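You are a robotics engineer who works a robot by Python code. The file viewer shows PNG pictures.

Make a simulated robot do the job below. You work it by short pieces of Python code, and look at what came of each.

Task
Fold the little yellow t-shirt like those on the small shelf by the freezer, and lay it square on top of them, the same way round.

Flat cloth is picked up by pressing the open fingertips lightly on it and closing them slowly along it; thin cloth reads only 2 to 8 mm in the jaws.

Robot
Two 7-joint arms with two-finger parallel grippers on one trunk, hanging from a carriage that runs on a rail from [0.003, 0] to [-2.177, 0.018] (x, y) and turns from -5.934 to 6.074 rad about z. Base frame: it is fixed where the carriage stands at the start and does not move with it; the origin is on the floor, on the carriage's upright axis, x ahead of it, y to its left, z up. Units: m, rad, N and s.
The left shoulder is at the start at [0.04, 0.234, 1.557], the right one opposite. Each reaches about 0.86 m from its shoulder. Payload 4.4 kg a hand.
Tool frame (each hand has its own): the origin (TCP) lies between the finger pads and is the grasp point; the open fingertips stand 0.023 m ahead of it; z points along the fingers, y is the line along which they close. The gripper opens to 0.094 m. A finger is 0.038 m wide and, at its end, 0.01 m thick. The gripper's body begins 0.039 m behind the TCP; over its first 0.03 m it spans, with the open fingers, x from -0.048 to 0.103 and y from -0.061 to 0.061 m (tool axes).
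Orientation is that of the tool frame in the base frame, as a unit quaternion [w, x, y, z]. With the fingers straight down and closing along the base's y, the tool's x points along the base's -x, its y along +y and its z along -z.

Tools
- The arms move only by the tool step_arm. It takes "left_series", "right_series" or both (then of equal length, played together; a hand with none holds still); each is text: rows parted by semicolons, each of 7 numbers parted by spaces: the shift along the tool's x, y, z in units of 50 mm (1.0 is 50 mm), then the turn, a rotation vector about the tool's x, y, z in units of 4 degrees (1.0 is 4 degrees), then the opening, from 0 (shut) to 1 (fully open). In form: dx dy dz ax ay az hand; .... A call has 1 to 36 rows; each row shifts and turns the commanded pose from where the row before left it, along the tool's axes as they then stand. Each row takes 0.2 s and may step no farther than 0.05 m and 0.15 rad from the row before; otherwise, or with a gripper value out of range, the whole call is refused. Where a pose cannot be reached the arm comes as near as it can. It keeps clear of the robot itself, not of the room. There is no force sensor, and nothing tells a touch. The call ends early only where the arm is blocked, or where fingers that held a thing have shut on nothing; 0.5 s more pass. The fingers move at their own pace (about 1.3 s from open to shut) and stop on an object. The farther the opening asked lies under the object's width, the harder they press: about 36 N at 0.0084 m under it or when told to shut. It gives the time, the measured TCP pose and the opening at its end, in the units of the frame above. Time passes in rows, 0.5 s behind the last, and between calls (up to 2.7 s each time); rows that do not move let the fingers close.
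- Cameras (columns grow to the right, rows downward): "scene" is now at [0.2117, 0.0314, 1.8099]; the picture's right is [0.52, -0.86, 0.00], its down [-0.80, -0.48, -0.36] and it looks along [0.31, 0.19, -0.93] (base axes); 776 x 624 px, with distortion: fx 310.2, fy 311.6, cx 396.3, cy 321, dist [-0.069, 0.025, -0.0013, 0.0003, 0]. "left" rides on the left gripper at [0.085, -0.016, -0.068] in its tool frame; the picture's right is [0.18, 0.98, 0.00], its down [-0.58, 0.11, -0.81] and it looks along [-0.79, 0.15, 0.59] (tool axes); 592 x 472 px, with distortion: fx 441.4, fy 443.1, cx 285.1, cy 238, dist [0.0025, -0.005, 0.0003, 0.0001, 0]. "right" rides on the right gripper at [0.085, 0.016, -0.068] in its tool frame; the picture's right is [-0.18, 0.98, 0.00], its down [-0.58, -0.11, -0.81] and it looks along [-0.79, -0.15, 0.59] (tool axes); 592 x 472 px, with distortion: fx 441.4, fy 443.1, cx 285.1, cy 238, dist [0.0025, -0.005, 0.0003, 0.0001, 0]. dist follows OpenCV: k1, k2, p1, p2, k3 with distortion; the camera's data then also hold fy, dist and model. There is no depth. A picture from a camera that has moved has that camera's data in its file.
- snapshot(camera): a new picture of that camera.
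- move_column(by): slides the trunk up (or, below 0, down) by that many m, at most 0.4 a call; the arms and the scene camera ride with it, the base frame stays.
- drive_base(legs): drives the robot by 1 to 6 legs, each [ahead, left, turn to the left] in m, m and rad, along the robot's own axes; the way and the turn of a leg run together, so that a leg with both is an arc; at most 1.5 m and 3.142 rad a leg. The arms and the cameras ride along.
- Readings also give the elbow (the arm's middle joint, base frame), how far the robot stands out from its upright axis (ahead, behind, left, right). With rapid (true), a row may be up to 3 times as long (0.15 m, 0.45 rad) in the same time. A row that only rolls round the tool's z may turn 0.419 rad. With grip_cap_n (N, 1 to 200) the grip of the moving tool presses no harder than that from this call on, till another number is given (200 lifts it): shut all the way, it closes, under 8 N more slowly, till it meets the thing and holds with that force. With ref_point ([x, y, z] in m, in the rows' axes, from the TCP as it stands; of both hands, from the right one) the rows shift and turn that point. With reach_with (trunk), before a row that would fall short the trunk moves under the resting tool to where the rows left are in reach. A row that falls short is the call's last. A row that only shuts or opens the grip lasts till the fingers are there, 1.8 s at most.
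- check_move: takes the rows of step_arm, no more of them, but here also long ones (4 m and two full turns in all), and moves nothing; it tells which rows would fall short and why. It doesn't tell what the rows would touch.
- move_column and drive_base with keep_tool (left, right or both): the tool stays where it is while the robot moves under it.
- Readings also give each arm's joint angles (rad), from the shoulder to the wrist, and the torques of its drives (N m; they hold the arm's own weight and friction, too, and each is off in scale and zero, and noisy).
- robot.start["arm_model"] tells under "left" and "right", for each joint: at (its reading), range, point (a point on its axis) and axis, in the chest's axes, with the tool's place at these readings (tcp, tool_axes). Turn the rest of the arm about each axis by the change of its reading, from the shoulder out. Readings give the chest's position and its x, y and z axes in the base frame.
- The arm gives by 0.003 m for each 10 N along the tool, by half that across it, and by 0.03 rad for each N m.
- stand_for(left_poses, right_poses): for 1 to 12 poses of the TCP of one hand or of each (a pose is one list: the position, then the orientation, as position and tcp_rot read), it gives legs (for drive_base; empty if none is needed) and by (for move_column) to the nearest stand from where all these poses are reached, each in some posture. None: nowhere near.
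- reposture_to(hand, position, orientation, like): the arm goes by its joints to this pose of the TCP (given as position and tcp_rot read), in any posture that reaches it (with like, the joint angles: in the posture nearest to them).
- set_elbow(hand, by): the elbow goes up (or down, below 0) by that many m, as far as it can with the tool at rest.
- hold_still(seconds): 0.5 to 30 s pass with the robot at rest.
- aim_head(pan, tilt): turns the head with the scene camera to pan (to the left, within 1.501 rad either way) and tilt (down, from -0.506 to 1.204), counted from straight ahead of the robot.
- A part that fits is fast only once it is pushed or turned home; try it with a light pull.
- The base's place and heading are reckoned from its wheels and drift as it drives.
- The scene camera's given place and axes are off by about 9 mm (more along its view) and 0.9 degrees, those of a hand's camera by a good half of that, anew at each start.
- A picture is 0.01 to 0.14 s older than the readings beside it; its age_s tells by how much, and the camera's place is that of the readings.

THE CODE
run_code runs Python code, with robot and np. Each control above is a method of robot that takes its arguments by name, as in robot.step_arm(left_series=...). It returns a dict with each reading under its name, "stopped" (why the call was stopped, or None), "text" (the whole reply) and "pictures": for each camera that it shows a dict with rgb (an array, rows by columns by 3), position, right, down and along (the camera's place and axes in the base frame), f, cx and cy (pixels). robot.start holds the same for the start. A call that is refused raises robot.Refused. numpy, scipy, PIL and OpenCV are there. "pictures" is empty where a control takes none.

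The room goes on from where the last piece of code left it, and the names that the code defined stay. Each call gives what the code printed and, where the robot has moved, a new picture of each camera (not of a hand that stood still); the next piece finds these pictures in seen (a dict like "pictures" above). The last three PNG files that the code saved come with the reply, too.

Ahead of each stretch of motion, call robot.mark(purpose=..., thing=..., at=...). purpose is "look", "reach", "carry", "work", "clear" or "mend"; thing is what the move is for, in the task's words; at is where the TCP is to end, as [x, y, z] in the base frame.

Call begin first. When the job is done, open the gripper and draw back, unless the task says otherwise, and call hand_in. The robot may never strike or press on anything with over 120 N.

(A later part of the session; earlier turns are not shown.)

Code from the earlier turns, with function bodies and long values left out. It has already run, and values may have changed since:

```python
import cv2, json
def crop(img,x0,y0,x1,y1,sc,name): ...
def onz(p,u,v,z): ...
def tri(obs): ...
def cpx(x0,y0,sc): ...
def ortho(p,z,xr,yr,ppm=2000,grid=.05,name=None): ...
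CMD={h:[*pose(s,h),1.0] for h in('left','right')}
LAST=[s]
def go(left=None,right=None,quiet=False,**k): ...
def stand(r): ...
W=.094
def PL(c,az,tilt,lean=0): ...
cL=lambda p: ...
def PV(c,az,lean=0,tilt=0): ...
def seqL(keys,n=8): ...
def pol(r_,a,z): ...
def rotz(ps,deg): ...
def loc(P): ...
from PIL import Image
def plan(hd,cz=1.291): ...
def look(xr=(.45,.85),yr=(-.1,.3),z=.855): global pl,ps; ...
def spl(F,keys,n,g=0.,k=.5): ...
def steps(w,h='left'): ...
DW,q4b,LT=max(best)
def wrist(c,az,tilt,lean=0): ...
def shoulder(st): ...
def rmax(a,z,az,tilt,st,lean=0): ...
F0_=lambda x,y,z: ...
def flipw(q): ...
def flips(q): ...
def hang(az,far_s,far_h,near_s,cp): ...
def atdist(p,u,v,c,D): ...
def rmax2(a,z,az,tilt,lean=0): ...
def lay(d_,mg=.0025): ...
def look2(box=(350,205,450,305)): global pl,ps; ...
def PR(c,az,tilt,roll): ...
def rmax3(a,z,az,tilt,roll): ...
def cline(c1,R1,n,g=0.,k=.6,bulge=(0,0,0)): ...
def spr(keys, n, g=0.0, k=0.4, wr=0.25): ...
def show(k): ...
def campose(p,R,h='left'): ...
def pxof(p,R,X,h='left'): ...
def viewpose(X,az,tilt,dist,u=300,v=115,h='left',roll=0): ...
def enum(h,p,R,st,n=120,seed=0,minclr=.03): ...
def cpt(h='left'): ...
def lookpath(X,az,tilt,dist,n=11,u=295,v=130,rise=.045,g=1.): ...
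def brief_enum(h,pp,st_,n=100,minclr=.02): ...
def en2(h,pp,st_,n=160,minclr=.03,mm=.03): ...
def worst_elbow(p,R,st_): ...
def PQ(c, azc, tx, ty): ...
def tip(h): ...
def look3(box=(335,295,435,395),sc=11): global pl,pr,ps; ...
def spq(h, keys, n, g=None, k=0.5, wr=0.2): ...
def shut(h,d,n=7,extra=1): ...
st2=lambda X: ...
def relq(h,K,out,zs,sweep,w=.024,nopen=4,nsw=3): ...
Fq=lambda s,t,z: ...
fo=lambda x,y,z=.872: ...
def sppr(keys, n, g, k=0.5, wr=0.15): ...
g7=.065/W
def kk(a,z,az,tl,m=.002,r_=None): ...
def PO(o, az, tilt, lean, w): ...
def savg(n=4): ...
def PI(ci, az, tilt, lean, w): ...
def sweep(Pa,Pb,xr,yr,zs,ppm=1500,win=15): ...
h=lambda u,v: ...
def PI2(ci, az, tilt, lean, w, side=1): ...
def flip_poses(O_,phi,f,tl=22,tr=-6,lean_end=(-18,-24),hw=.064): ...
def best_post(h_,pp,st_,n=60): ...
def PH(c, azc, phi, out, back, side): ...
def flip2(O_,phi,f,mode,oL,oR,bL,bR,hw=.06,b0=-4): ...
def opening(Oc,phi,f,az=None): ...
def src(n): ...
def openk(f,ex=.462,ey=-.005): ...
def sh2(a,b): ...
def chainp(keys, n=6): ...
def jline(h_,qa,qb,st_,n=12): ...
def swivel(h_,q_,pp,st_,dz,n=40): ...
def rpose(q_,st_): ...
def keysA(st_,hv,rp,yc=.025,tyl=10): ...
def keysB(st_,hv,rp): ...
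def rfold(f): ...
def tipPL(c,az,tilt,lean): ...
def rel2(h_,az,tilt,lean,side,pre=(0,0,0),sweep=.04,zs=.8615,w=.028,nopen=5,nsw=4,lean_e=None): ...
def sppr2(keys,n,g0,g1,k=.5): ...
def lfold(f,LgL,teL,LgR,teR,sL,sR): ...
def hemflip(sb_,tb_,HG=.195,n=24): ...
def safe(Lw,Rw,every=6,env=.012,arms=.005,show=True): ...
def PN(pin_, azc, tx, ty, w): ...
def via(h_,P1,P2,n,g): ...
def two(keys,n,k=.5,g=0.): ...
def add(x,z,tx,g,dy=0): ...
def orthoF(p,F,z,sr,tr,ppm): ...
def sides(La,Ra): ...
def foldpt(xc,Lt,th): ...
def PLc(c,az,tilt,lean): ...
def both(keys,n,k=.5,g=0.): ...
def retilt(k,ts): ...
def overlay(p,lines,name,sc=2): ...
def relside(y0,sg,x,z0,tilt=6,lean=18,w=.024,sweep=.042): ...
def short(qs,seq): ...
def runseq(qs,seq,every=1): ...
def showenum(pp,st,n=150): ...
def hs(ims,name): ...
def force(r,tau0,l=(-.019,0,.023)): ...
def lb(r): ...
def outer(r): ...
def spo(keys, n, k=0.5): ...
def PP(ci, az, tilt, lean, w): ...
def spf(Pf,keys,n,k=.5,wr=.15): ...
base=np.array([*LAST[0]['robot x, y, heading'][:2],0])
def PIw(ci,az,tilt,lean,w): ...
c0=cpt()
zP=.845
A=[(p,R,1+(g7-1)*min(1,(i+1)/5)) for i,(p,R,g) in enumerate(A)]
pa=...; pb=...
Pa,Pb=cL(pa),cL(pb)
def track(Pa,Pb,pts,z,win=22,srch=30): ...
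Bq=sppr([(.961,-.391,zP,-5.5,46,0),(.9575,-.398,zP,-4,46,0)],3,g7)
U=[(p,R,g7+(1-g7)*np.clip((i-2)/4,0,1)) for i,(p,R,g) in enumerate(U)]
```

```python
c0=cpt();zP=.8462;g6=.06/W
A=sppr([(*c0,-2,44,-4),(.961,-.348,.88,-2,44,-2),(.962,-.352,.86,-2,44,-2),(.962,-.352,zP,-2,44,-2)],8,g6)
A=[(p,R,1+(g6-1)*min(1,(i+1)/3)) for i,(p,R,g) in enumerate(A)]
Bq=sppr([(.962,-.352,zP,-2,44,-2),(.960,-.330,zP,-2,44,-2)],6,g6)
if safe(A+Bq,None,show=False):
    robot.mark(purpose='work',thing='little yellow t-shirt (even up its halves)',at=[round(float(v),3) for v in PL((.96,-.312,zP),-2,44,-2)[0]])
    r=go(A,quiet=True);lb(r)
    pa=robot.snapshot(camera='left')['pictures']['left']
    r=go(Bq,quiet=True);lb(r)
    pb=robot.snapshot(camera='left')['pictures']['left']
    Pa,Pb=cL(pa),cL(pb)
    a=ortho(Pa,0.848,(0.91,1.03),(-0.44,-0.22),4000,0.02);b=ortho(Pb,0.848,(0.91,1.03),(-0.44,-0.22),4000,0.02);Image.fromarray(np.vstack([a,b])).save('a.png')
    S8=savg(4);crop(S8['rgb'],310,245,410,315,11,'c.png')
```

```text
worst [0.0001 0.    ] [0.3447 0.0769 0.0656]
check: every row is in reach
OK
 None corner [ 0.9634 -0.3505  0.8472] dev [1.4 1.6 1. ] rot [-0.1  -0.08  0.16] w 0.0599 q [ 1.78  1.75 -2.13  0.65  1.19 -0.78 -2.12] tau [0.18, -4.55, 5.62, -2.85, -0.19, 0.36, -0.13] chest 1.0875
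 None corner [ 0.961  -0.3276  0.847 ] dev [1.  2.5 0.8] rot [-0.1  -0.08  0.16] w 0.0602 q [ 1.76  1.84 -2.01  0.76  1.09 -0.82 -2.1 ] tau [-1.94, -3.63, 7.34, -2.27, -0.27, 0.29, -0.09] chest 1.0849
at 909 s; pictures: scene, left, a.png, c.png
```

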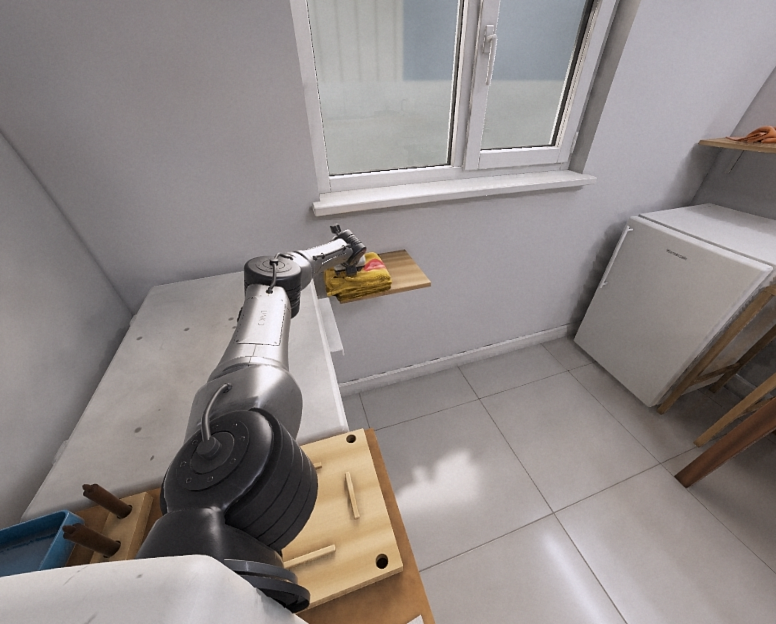

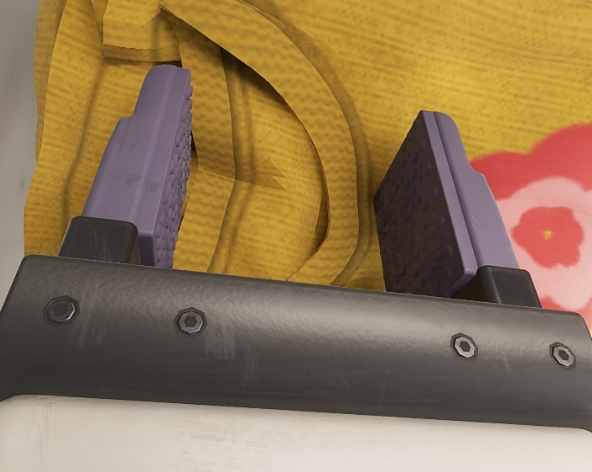

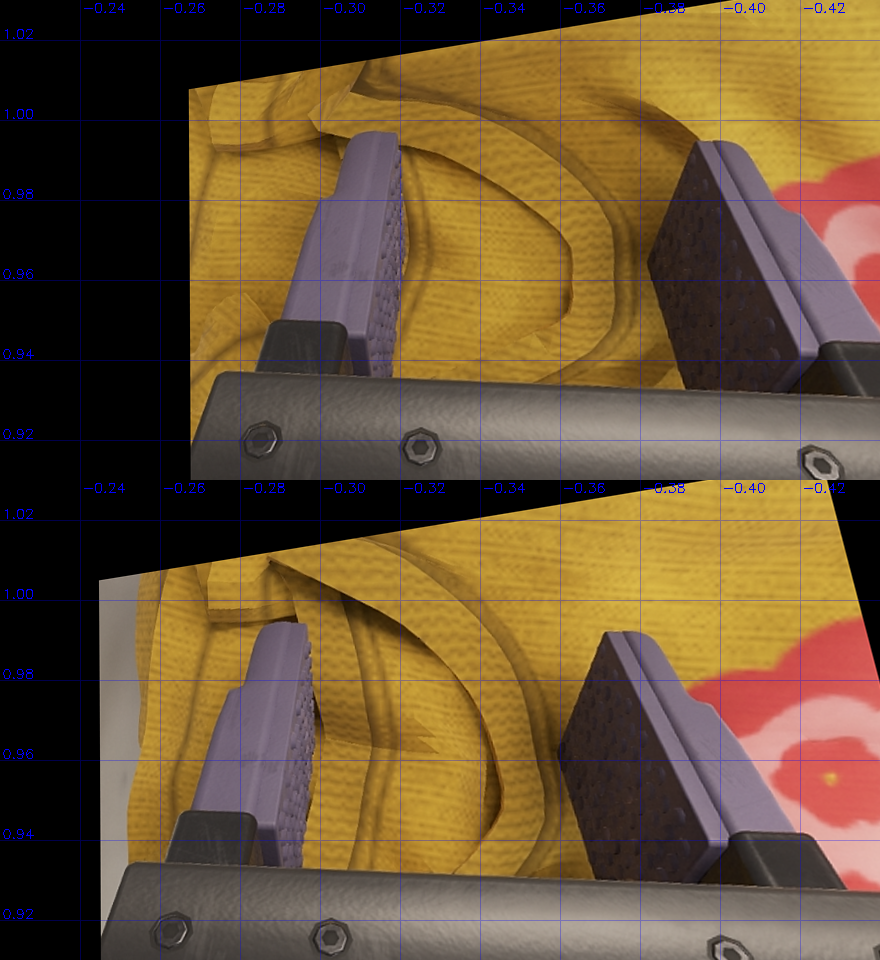

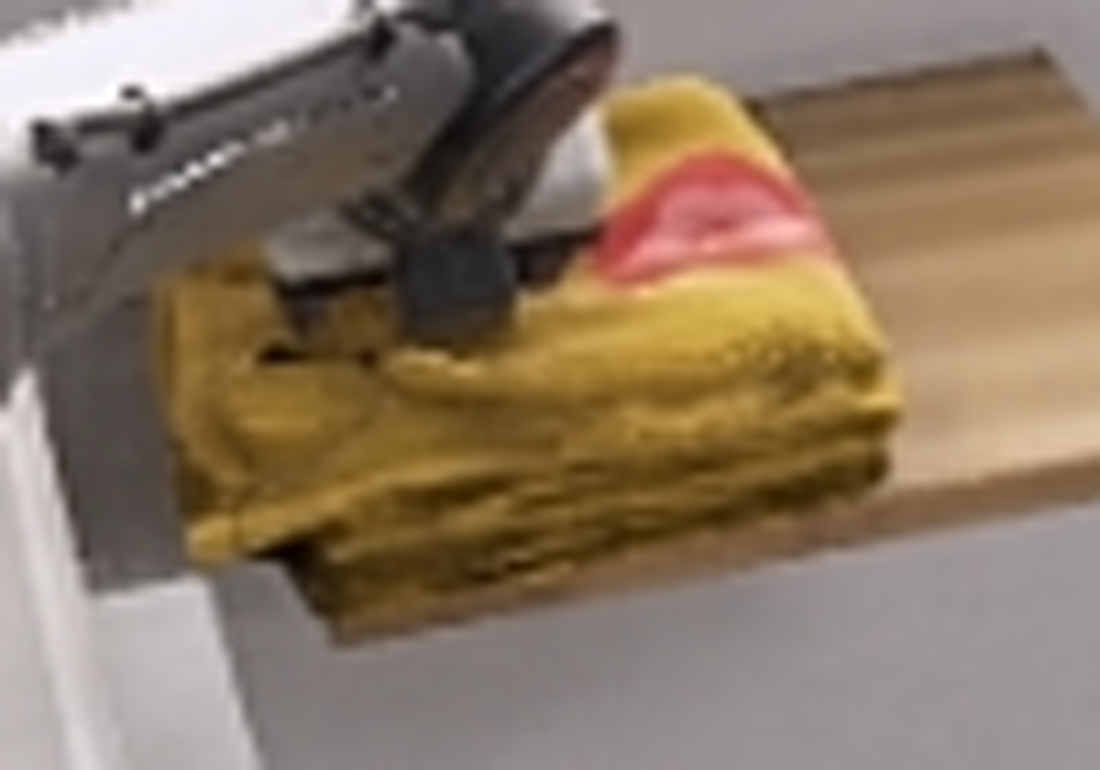

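```python
p0,R0,_=CMD['left'];i0=p0+R0@np.array([-.019,.03,.023]);print(i0)
Bq=spf(PP,[(*i0,-2,44,-2,.06),(i0[0],i0[1]+.008,.8472,-3,44,6,.06),(i0[0]-.001,i0[1]+.022,.8472,-4,44,8,.06)],7)
if safe(Bq,None,show=False):
    r=go(Bq,quiet=True);lb(r)
    Pa=Pb;pb=robot.snapshot(camera='left')['pictures']['left'];Pb=cL(pb)
    a=ortho(Pa,0.848,(0.91,1.03),(-0.44,-0.22),4000,0.02);b=ortho(Pb,0.848,(0.91,1.03),(-0.44,-0.22),4000,0.02);Image.fromarray(np.vstack([a,b])).save('a.png')
    S8=savg(4);crop(S8['rgb'],310,245,410,315,11,'c.png')
```

```text
[ 0.959  -0.36    0.8472]
worst [0.0002 0.    ] [0.3447 0.0775 0.0648]
check: every row is in reach
OK
 None corner [ 0.9611 -0.3065  0.8518] dev [1.  2.  0.5] rot [-0.24 -0.26  0.06] w 0.0599 q [ 1.68  1.84 -1.98  0.78  1.04 -0.89 -2.17] tau [-2.46, -2.46, 7.21, -2.68, -0.32, 0.28, -0.07] chest 1.0849
at 911 s; pictures: scene, left, a.png, c.png
```

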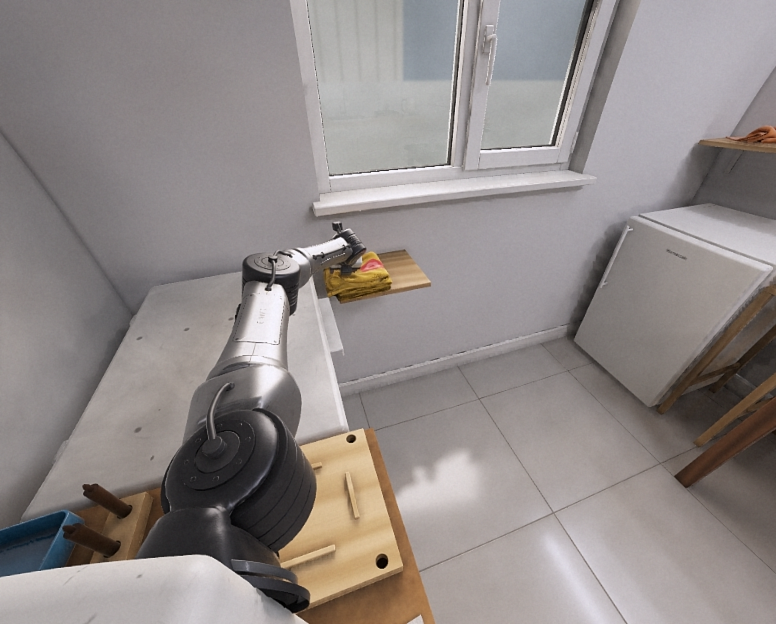

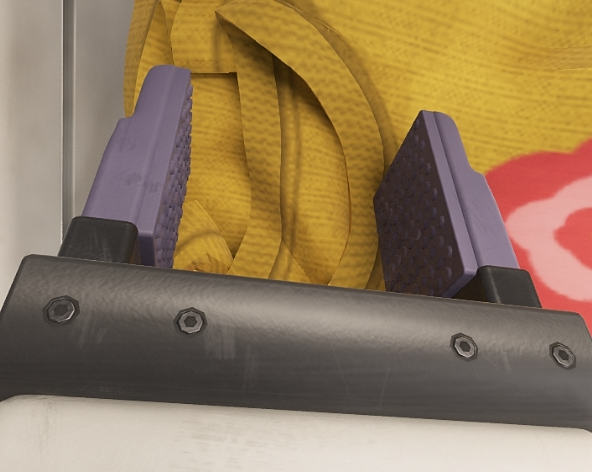

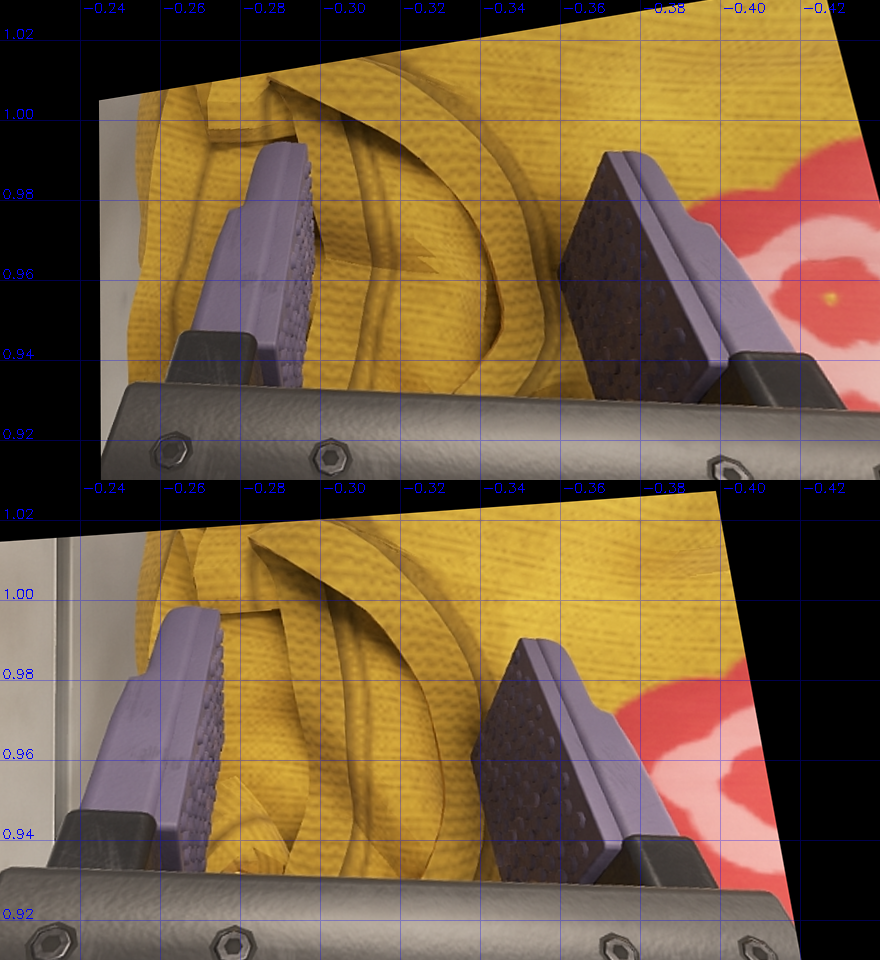

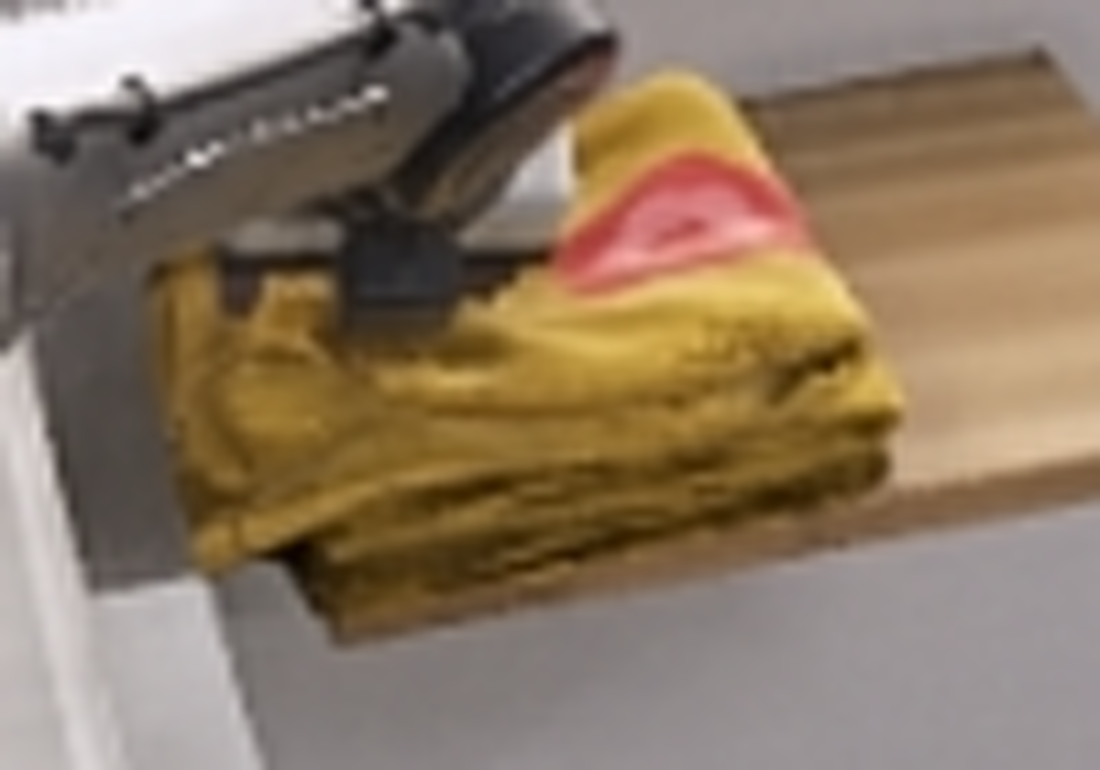

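```python
c0=cpt()
pv,Rv=viewpose([.96,-.355,.85],-4,52,.27,u=290,v=150);cv_=pv+Rv@np.array([-.019,0,.023]);print(cv_)
U=sppr([(*c0,-4,44,8),(c0[0],c0[1]-.002,.88,-4,45,6),(*cv_,-4,52,0)],8,.06/W)
U=[(p,R,.06/W+(1-.06/W)*np.clip((i-1)/4,0,1)) for i,(p,R,g) in enumerate(U)]
if safe(U,None,show=False):
    robot.mark(purpose='clear',thing='little yellow t-shirt',at=[round(float(v),3) for v in U[-1][0]])
    r=go(U,quiet=True);lb(r)
    pl=robot.snapshot(camera='left')['pictures']['left'];LG=cL(pl);Image.fromarray(pl['rgb']).resize((1184,944)).save('l.png')
    S9=savg(6);crop(S9['rgb'],310,245,410,315,11,'c.png')
    ortho(LG,0.852,(0.85,1.09),(-0.50,-0.20),3400,0.02,'a.png')
```

```text
[ 0.9221 -0.3314  0.9753]
worst [0. 0.] [0.3447 0.0853 0.0648]
check: every row is in reach
OK
 None corner [ 0.9226 -0.3284  0.9756] dev [0.4 3.  0.3] rot [-0.25 -0.2   0.31] w 0.0941 q [ 1.58  2.02 -1.51  1.2   0.76 -1.13 -2.03] tau [-4.4, -0.45, 11.34, 0.32, -0.43, 0.56, -0.06] chest 1.0845
at 916 s; pictures: scene, left, l.png, c.png, a.png
```

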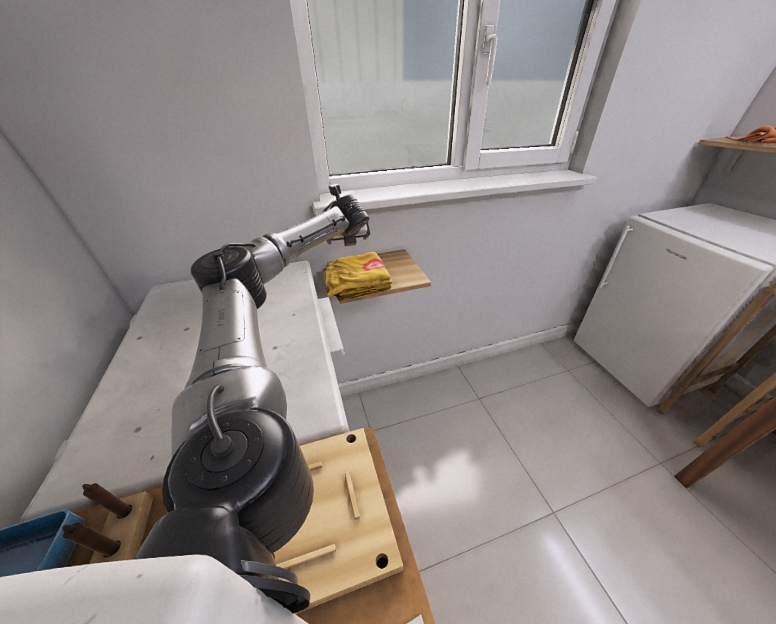

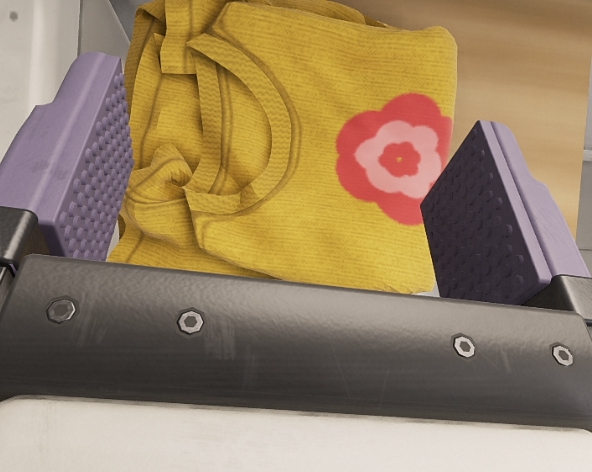

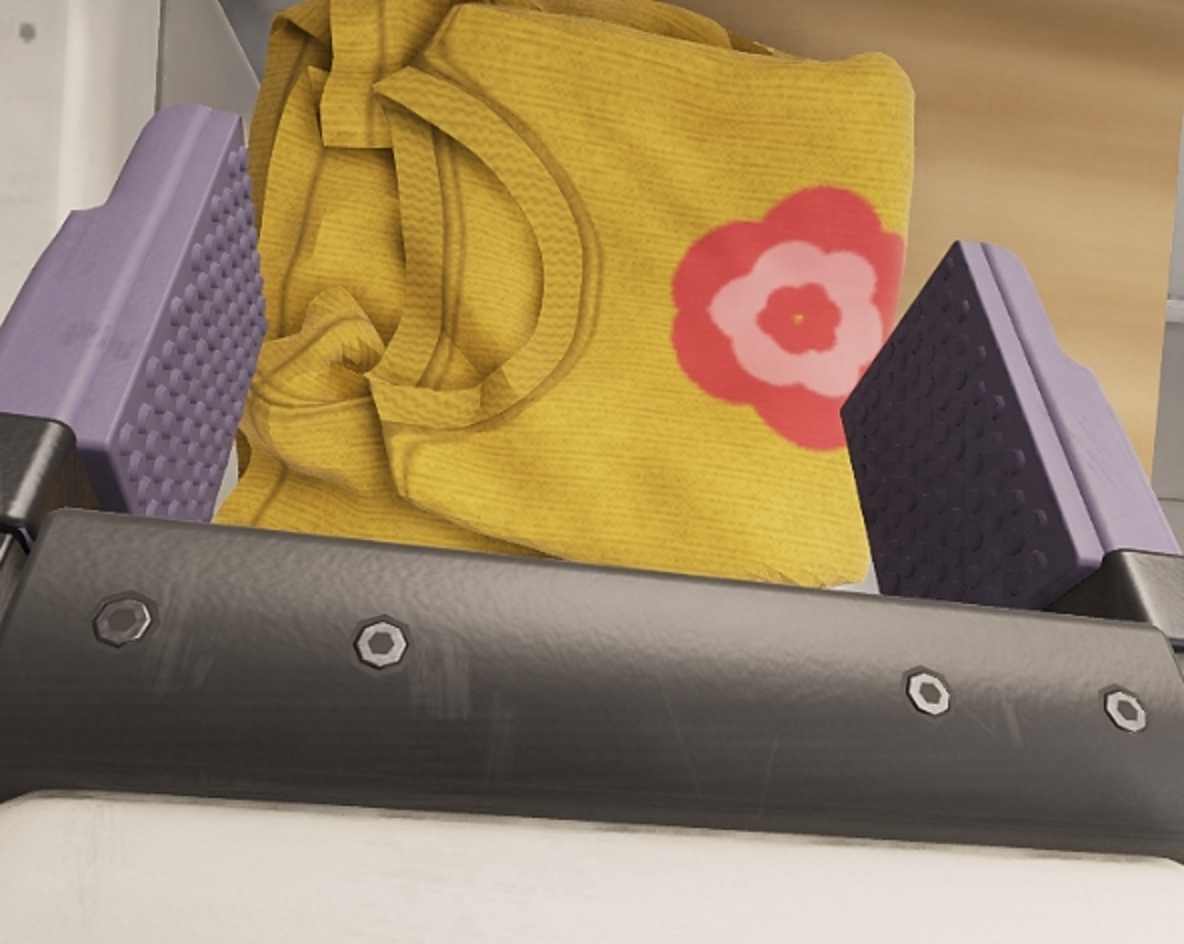

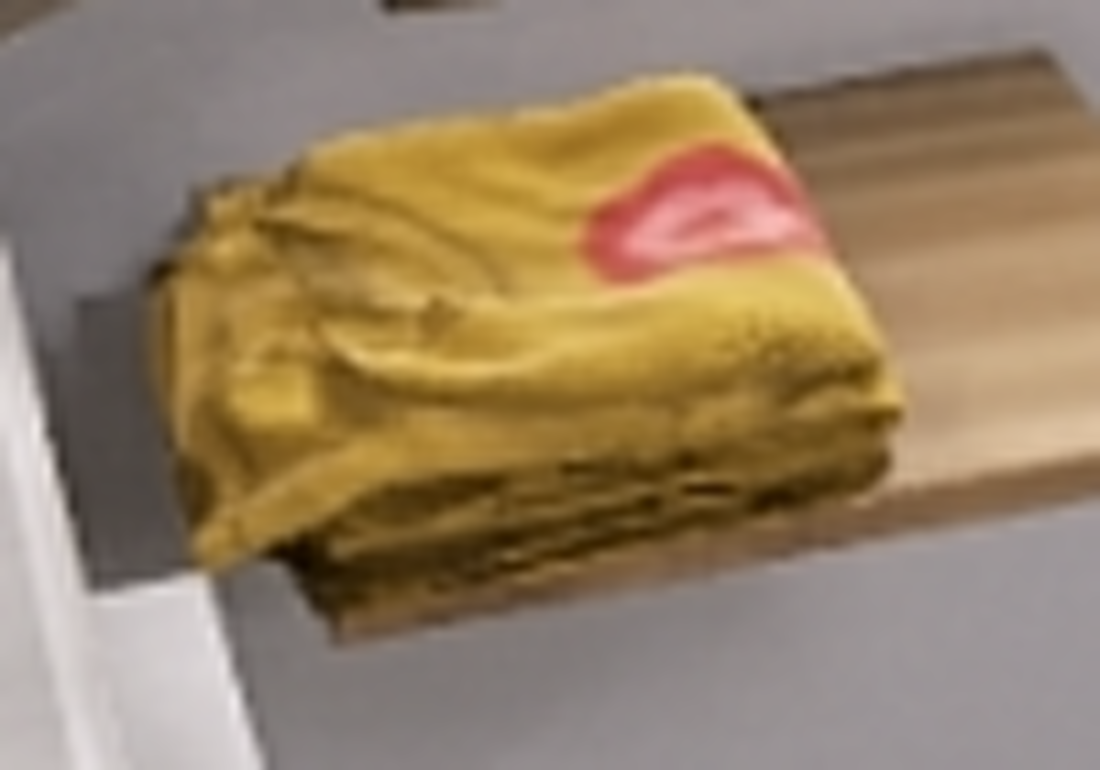

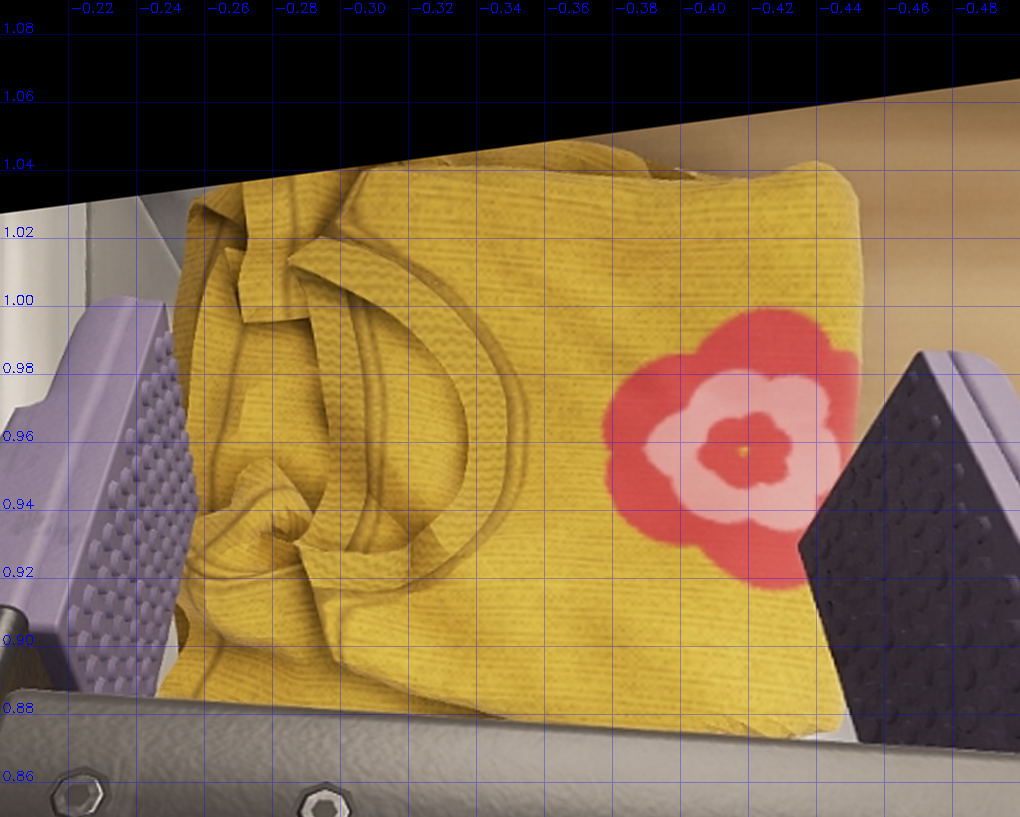

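```python
s=cpx(310,245,11)
pts={'flower':[(LG,*h(798,319)),(S9,*s(718,217))],'neck near':[(LG,*h(367,373)),(S9,*s(325,325))],'neck far':[(LG,*h(374,87)),(S9,*s(255,222))],
'far shoulder':[(LG,*h(458,8)),(S9,*s(310,162))],'near shoulder':[(LG,*h(402,492)),(S9,*s(362,380))],'collar apex':[(LG,*h(601,260)),(S9,*s(507,272))],'fold far':[(LG,*h(895,58)),(S9,*s(700,78))],'fold near':[(LG,*h(866,575)),(S9,*s(880,370))]}
for k,v in pts.items():
    X,e=tri(v);print(k,X.round(4),np.round(e,4))
print(LG['position'],S9['position'])
st=stand(LAST[0])
for z in (.852,):
  for tl_ in (50,54,58,62):
    p,R,g=PO((1.026,-.322,z),-20,tl_,15,.08);print(tl_,round(np.linalg.norm(p-R[:,2]*LT-shoulder(st)-base)-DW,4),[(p+R@np.array(l)).round(3) for l in ([-.019,-.04,.023],[-.048,.061,-.039],[-.048,0,-.039])])
```

```text
flower [ 0.9557 -0.4183  0.8619] [0.0034 0.0034]
neck near [ 0.9292 -0.292   0.8671] [0.0035 0.0035]
neck far [ 1.0101 -0.287   0.8598] [0.0014 0.0014]
far shoulder [ 1.0327 -0.3091  0.8647] [0.0013 0.0013]
near shoulder [ 0.8974 -0.2998  0.8653] [0.0001 0.0001]
collar apex [ 0.9705 -0.3565  0.8489] [0.0012 0.0012]
fold far [ 1.0331 -0.4372  0.8696] [0.001 0.001]
fold near [ 0.8773 -0.448   0.8489] [0.0008 0.0008]
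[ 0.9118 -0.3096  1.1182] [ 0.0579 -0.1925  1.3718]
50 0.0125 [array([ 1.055, -0.243,  0.875]), array([ 0.958, -0.316,  0.865]), array([ 0.978, -0.261,  0.881])]
54 0.0051 [array([ 1.055, -0.243,  0.875]), array([ 0.957, -0.315,  0.861]), array([ 0.977, -0.26 ,  0.877])]
58 -0.0013 [array([ 1.055, -0.243,  0.875]), array([ 0.957, -0.313,  0.856]), array([ 0.977, -0.258,  0.872])]
62 -0.0068 [array([ 1.055, -0.243,  0.875]), array([ 0.957, -0.312,  0.852]), array([ 0.977, -0.257,  0.868])]
at 916 s; pictures: none, as the robot has not moved
```

```python
p0,R0,_=CMD['left'];o0=p0+R0@np.array([-.019,.047+.007,.023]);print(o0)
zS=.851
M=spo([(*o0,-4,52,0,.094),(.99,-.34,.91,-15,57,10,.085),(1.021,-.326,.875,-20,59,15,.08),(1.022,-.325,zS,-20,59,15,.08)],11)
G=spo([(1.022,-.325,zS,-20,59,15,.08),(1.024,-.294,zS,-20,59,15,.08)],7)
if safe(M+G,None,every=4):
    robot.mark(purpose='work',thing='little yellow t-shirt (even up its halves)',at=[round(float(v),3) for v in G[-1][0]])
    r=go(M,quiet=True);lb(r);print(outer(r))
    pa=robot.snapshot(camera='left')['pictures']['left']
    r=go(G,quiet=True);lb(r);print(outer(r))
    pb=robot.snapshot(camera='left')['pictures']['left']
    Pa,Pb=cL(pa),cL(pb)
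    a=ortho(Pa,0.852,(0.95,1.09),(-0.42,-0.20),3800,0.02);b=ortho(Pb,0.852,(0.95,1.09),(-0.42,-0.20),3800,0.02);Image.fromarray(np.vstack([a,b])).save('a.png')
    S8=savg(4);crop(S8['rgb'],310,245,410,315,11,'c.png')
```

```text
[ 0.9184 -0.3852  0.9753]
0       err 0.000 0.000 arms 0.345 L table 0.122 R table 0.064 elb [ 0.59 -0.06  1.09] [-0.56 -0.17  1.03] [ 1.6  2.  -1.5  1.2  0.8 -1.1 -2.1] [ 1.3  0.9 -1.4  2.1  1.1 -1.4 -2.2]
4       err 0.000 0.000 arms 0.345 L table 0.120 R table 0.064 elb [ 0.59 -0.08  1.08] [-0.56 -0.17  1.03] [ 1.6  2.  -1.7  0.9  0.8 -0.8 -2.3] [ 1.3  0.9 -1.4  2.1  1.1 -1.4 -2.2]
8       err 0.000 0.000 arms 0.345 L lid 0.081 R table 0.064 elb [ 0.59 -0.14  1.05] [-0.56 -0.17  1.03] [ 1.8  1.8 -2.2  0.5  1.2 -0.4 -2.7] [ 1.3  0.9 -1.4  2.1  1.1 -1.4 -2.2]
12      err 0.000 0.000 arms 0.345 L lid 0.056 R table 0.064 elb [ 0.59 -0.15  1.04] [-0.56 -0.17  1.03] [ 2.   1.8 -2.4  0.4  1.3 -0.4 -2.8] [ 1.3  0.9 -1.4  2.1  1.1 -1.4 -2.2]
16      err 0.000 0.000 arms 0.345 L lid 0.052 R table 0.064 elb [ 0.59 -0.12  1.04] [-0.56 -0.17  1.03] [ 1.9  1.9 -2.2  0.5  1.2 -0.4 -2.7] [ 1.3  0.9 -1.4  2.1  1.1 -1.4 -2.2]
17      err 0.000 0.000 arms 0.345 L lid 0.052 R table 0.064 elb [ 0.59 -0.12  1.04] [-0.56 -0.17  1.03] [ 1.9  1.9 -2.2  0.5  1.2 -0.4 -2.7] [ 1.3  0.9 -1.4  2.1  1.1 -1.4 -2.2]
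worst [0.0002 0.    ] [0.3447 0.0523 0.0644]
check: every row is in reach
OK
 None corner [ 1.0385 -0.2802  0.8634] dev [0.9 2.1 0.2] rot [-0.07 -0.21  0.24] w 0.0801 q [ 2.06  1.78 -2.44  0.37  1.3  -0.35 -2.76] tau [-3.94, -9.71, 4.61, -3.14, -0.17, 0.63, -0.08] chest 1.0845
[ 1.0232 -0.323   0.8512]
 None corner [ 1.0399 -0.2493  0.8633] dev [0.3 2.  0.2] rot [ 0.01 -0.11  0.14] w 0.0801 q [ 1.89  1.87 -2.21  0.48  1.18 -0.36 -2.71] tau [-5.89, -6.48, 5.6, -2.49, -0.17, 0.79, -0.05] chest 1.0844
[ 1.0244 -0.2921  0.8511]
at 922 s; pictures: scene, left, a.png, c.png
```

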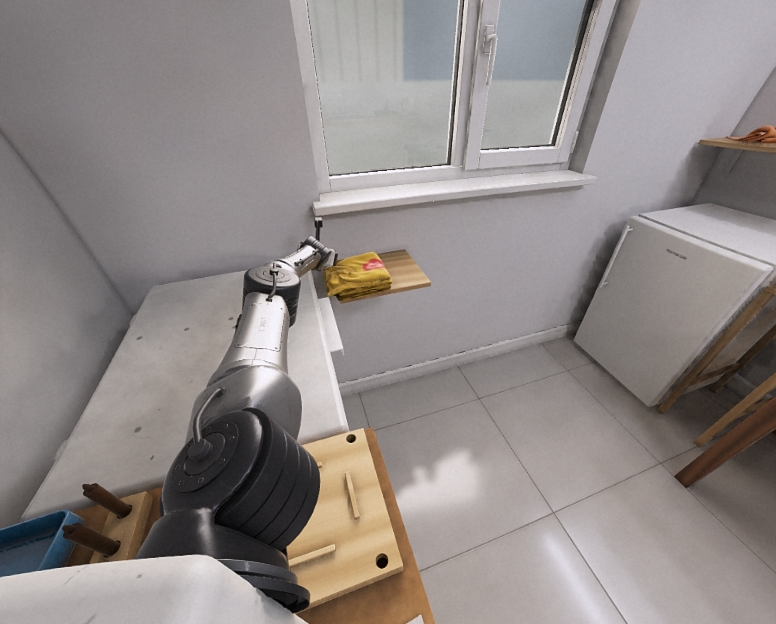

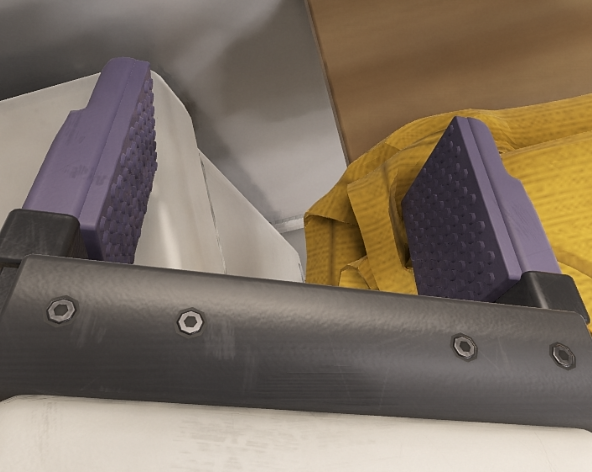

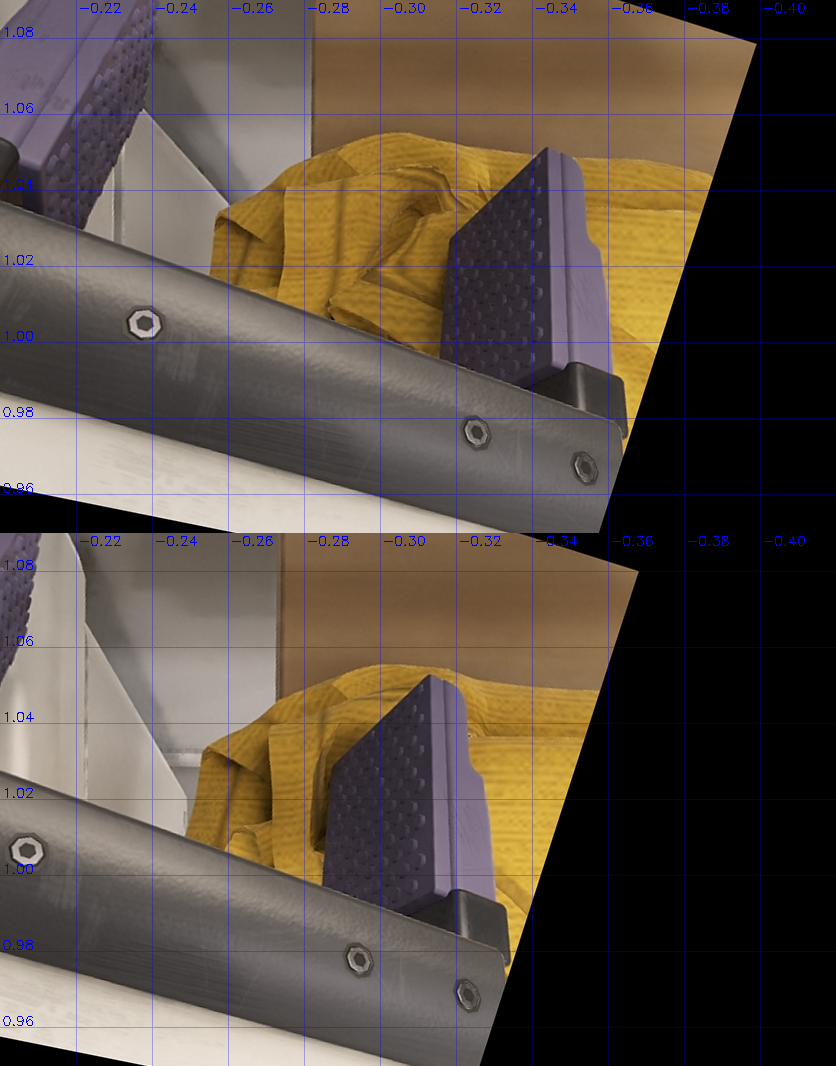

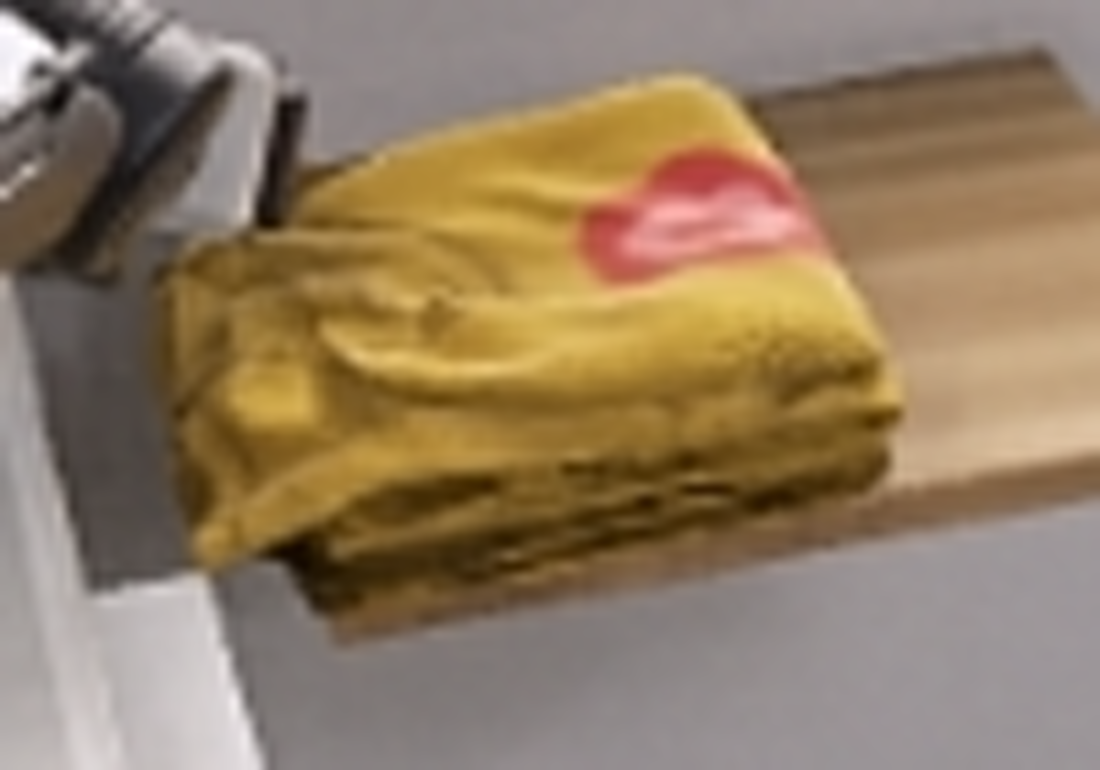

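```python
M=spo([(1.024,-.294,zS,-20,59,15,.08),(1.024,-.297,.868,-20,59,15,.08),(1.022,-.320,.872,-20,59,15,.08),(1.022,-.326,.862,-20,59,15,.08),(1.022,-.326,.848,-20,59,15,.08)],9)
if safe(M,None,show=False):
    r=go(M,quiet=True);lb(r);print(outer(r))
    for z in (.8455,.8435,.8415):
        r=go([PO((1.022,-.326,z),-20,59,15,.08)],quiet=True);lb(r);print(outer(r))
        if outer(r)[2]-z>.0017: break
    zS=z
    pa=robot.snapshot(camera='left')['pictures']['left'];Pa=cL(pa)
```

```text
worst [0.0002 0.    ] [0.3447 0.0565 0.0643]
check: every row is in reach
OK
 None corner [ 1.0383 -0.2815  0.8606] dev [0.7 2.  0.5] rot [-0.26 -0.16  0.12] w 0.0798 q [ 2.12  1.79 -2.46  0.36  1.27 -0.36 -2.77] tau [-3.98, -10.61, 4.28, -2.98, -0.09, 0.48, -0.17] chest 1.0844
[ 1.0229 -0.3241  0.8487]
 None corner [ 1.0389 -0.282   0.8591] dev [1.3 1.5 1.5] rot [-0.26 -0.16  0.12] w 0.0798 q [ 2.19  1.78 -2.5   0.33  1.29 -0.36 -2.81] tau [-2.48, -10.67, 2.95, -1.94, -0.08, 0.41, -0.18] chest 1.0844
[ 1.0235 -0.3246  0.8472]
 None corner [ 1.039  -0.2822  0.8583] dev [1.5 1.4 2.7] rot [-0.52 -0.06  0.13] w 0.0795 q [ 2.21  1.78 -2.51  0.33  1.29 -0.35 -2.82] tau [-1.9, -10.44, 2.49, -1.0, -0.09, -0.06, -0.29] chest 1.0845
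[ 1.0237 -0.3247  0.8466]
at 928 s; pictures: scene, left
```

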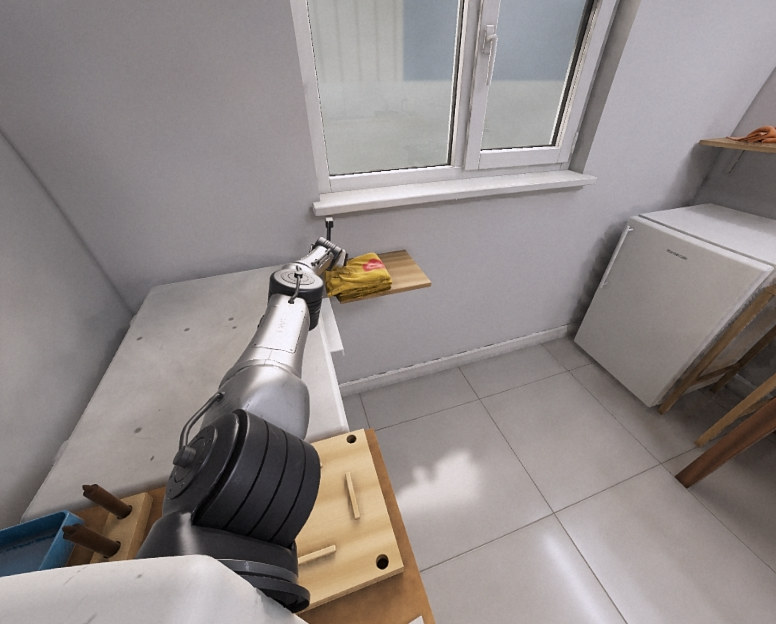

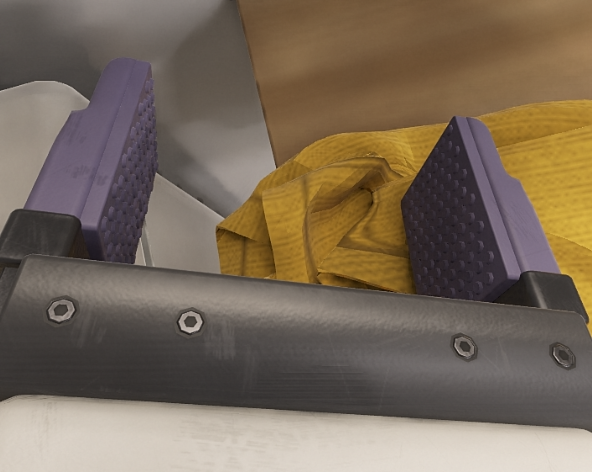

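```python
zS=.8445
G=spo([(1.022,-.326,zS,-20,59,15,.08),(1.023,-.311,zS,-20,59,15,.08)],5)
r=go(G,quiet=True);lb(r);print(outer(r))
pb=robot.snapshot(camera='left')['pictures']['left'];Pb=cL(pb)
a=ortho(Pa,0.846,(0.97,1.08),(-0.42,-0.22),4200,0.02);b=ortho(Pb,0.846,(0.97,1.08),(-0.42,-0.22),4200,0.02);Image.fromarray(np.vstack([a,b])).save('a.png')
S8=savg(4);crop(S8['rgb'],310,245,410,315,11,'c.png')
```

```text
None corner [ 1.0398 -0.2688  0.8581] dev [ 1.2 -0.2  1.5] rot [-0.54 -0.21  0.1 ] w 0.0801 q [ 2.09  1.83 -2.32  0.4   1.17 -0.37 -2.78] tau [-5.35, -7.91, 3.71, -2.18, -0.34, 0.03, -0.21] chest 1.0839
[ 1.0244 -0.3116  0.8463]
at 933 s; pictures: scene, left, a.png, c.png
```

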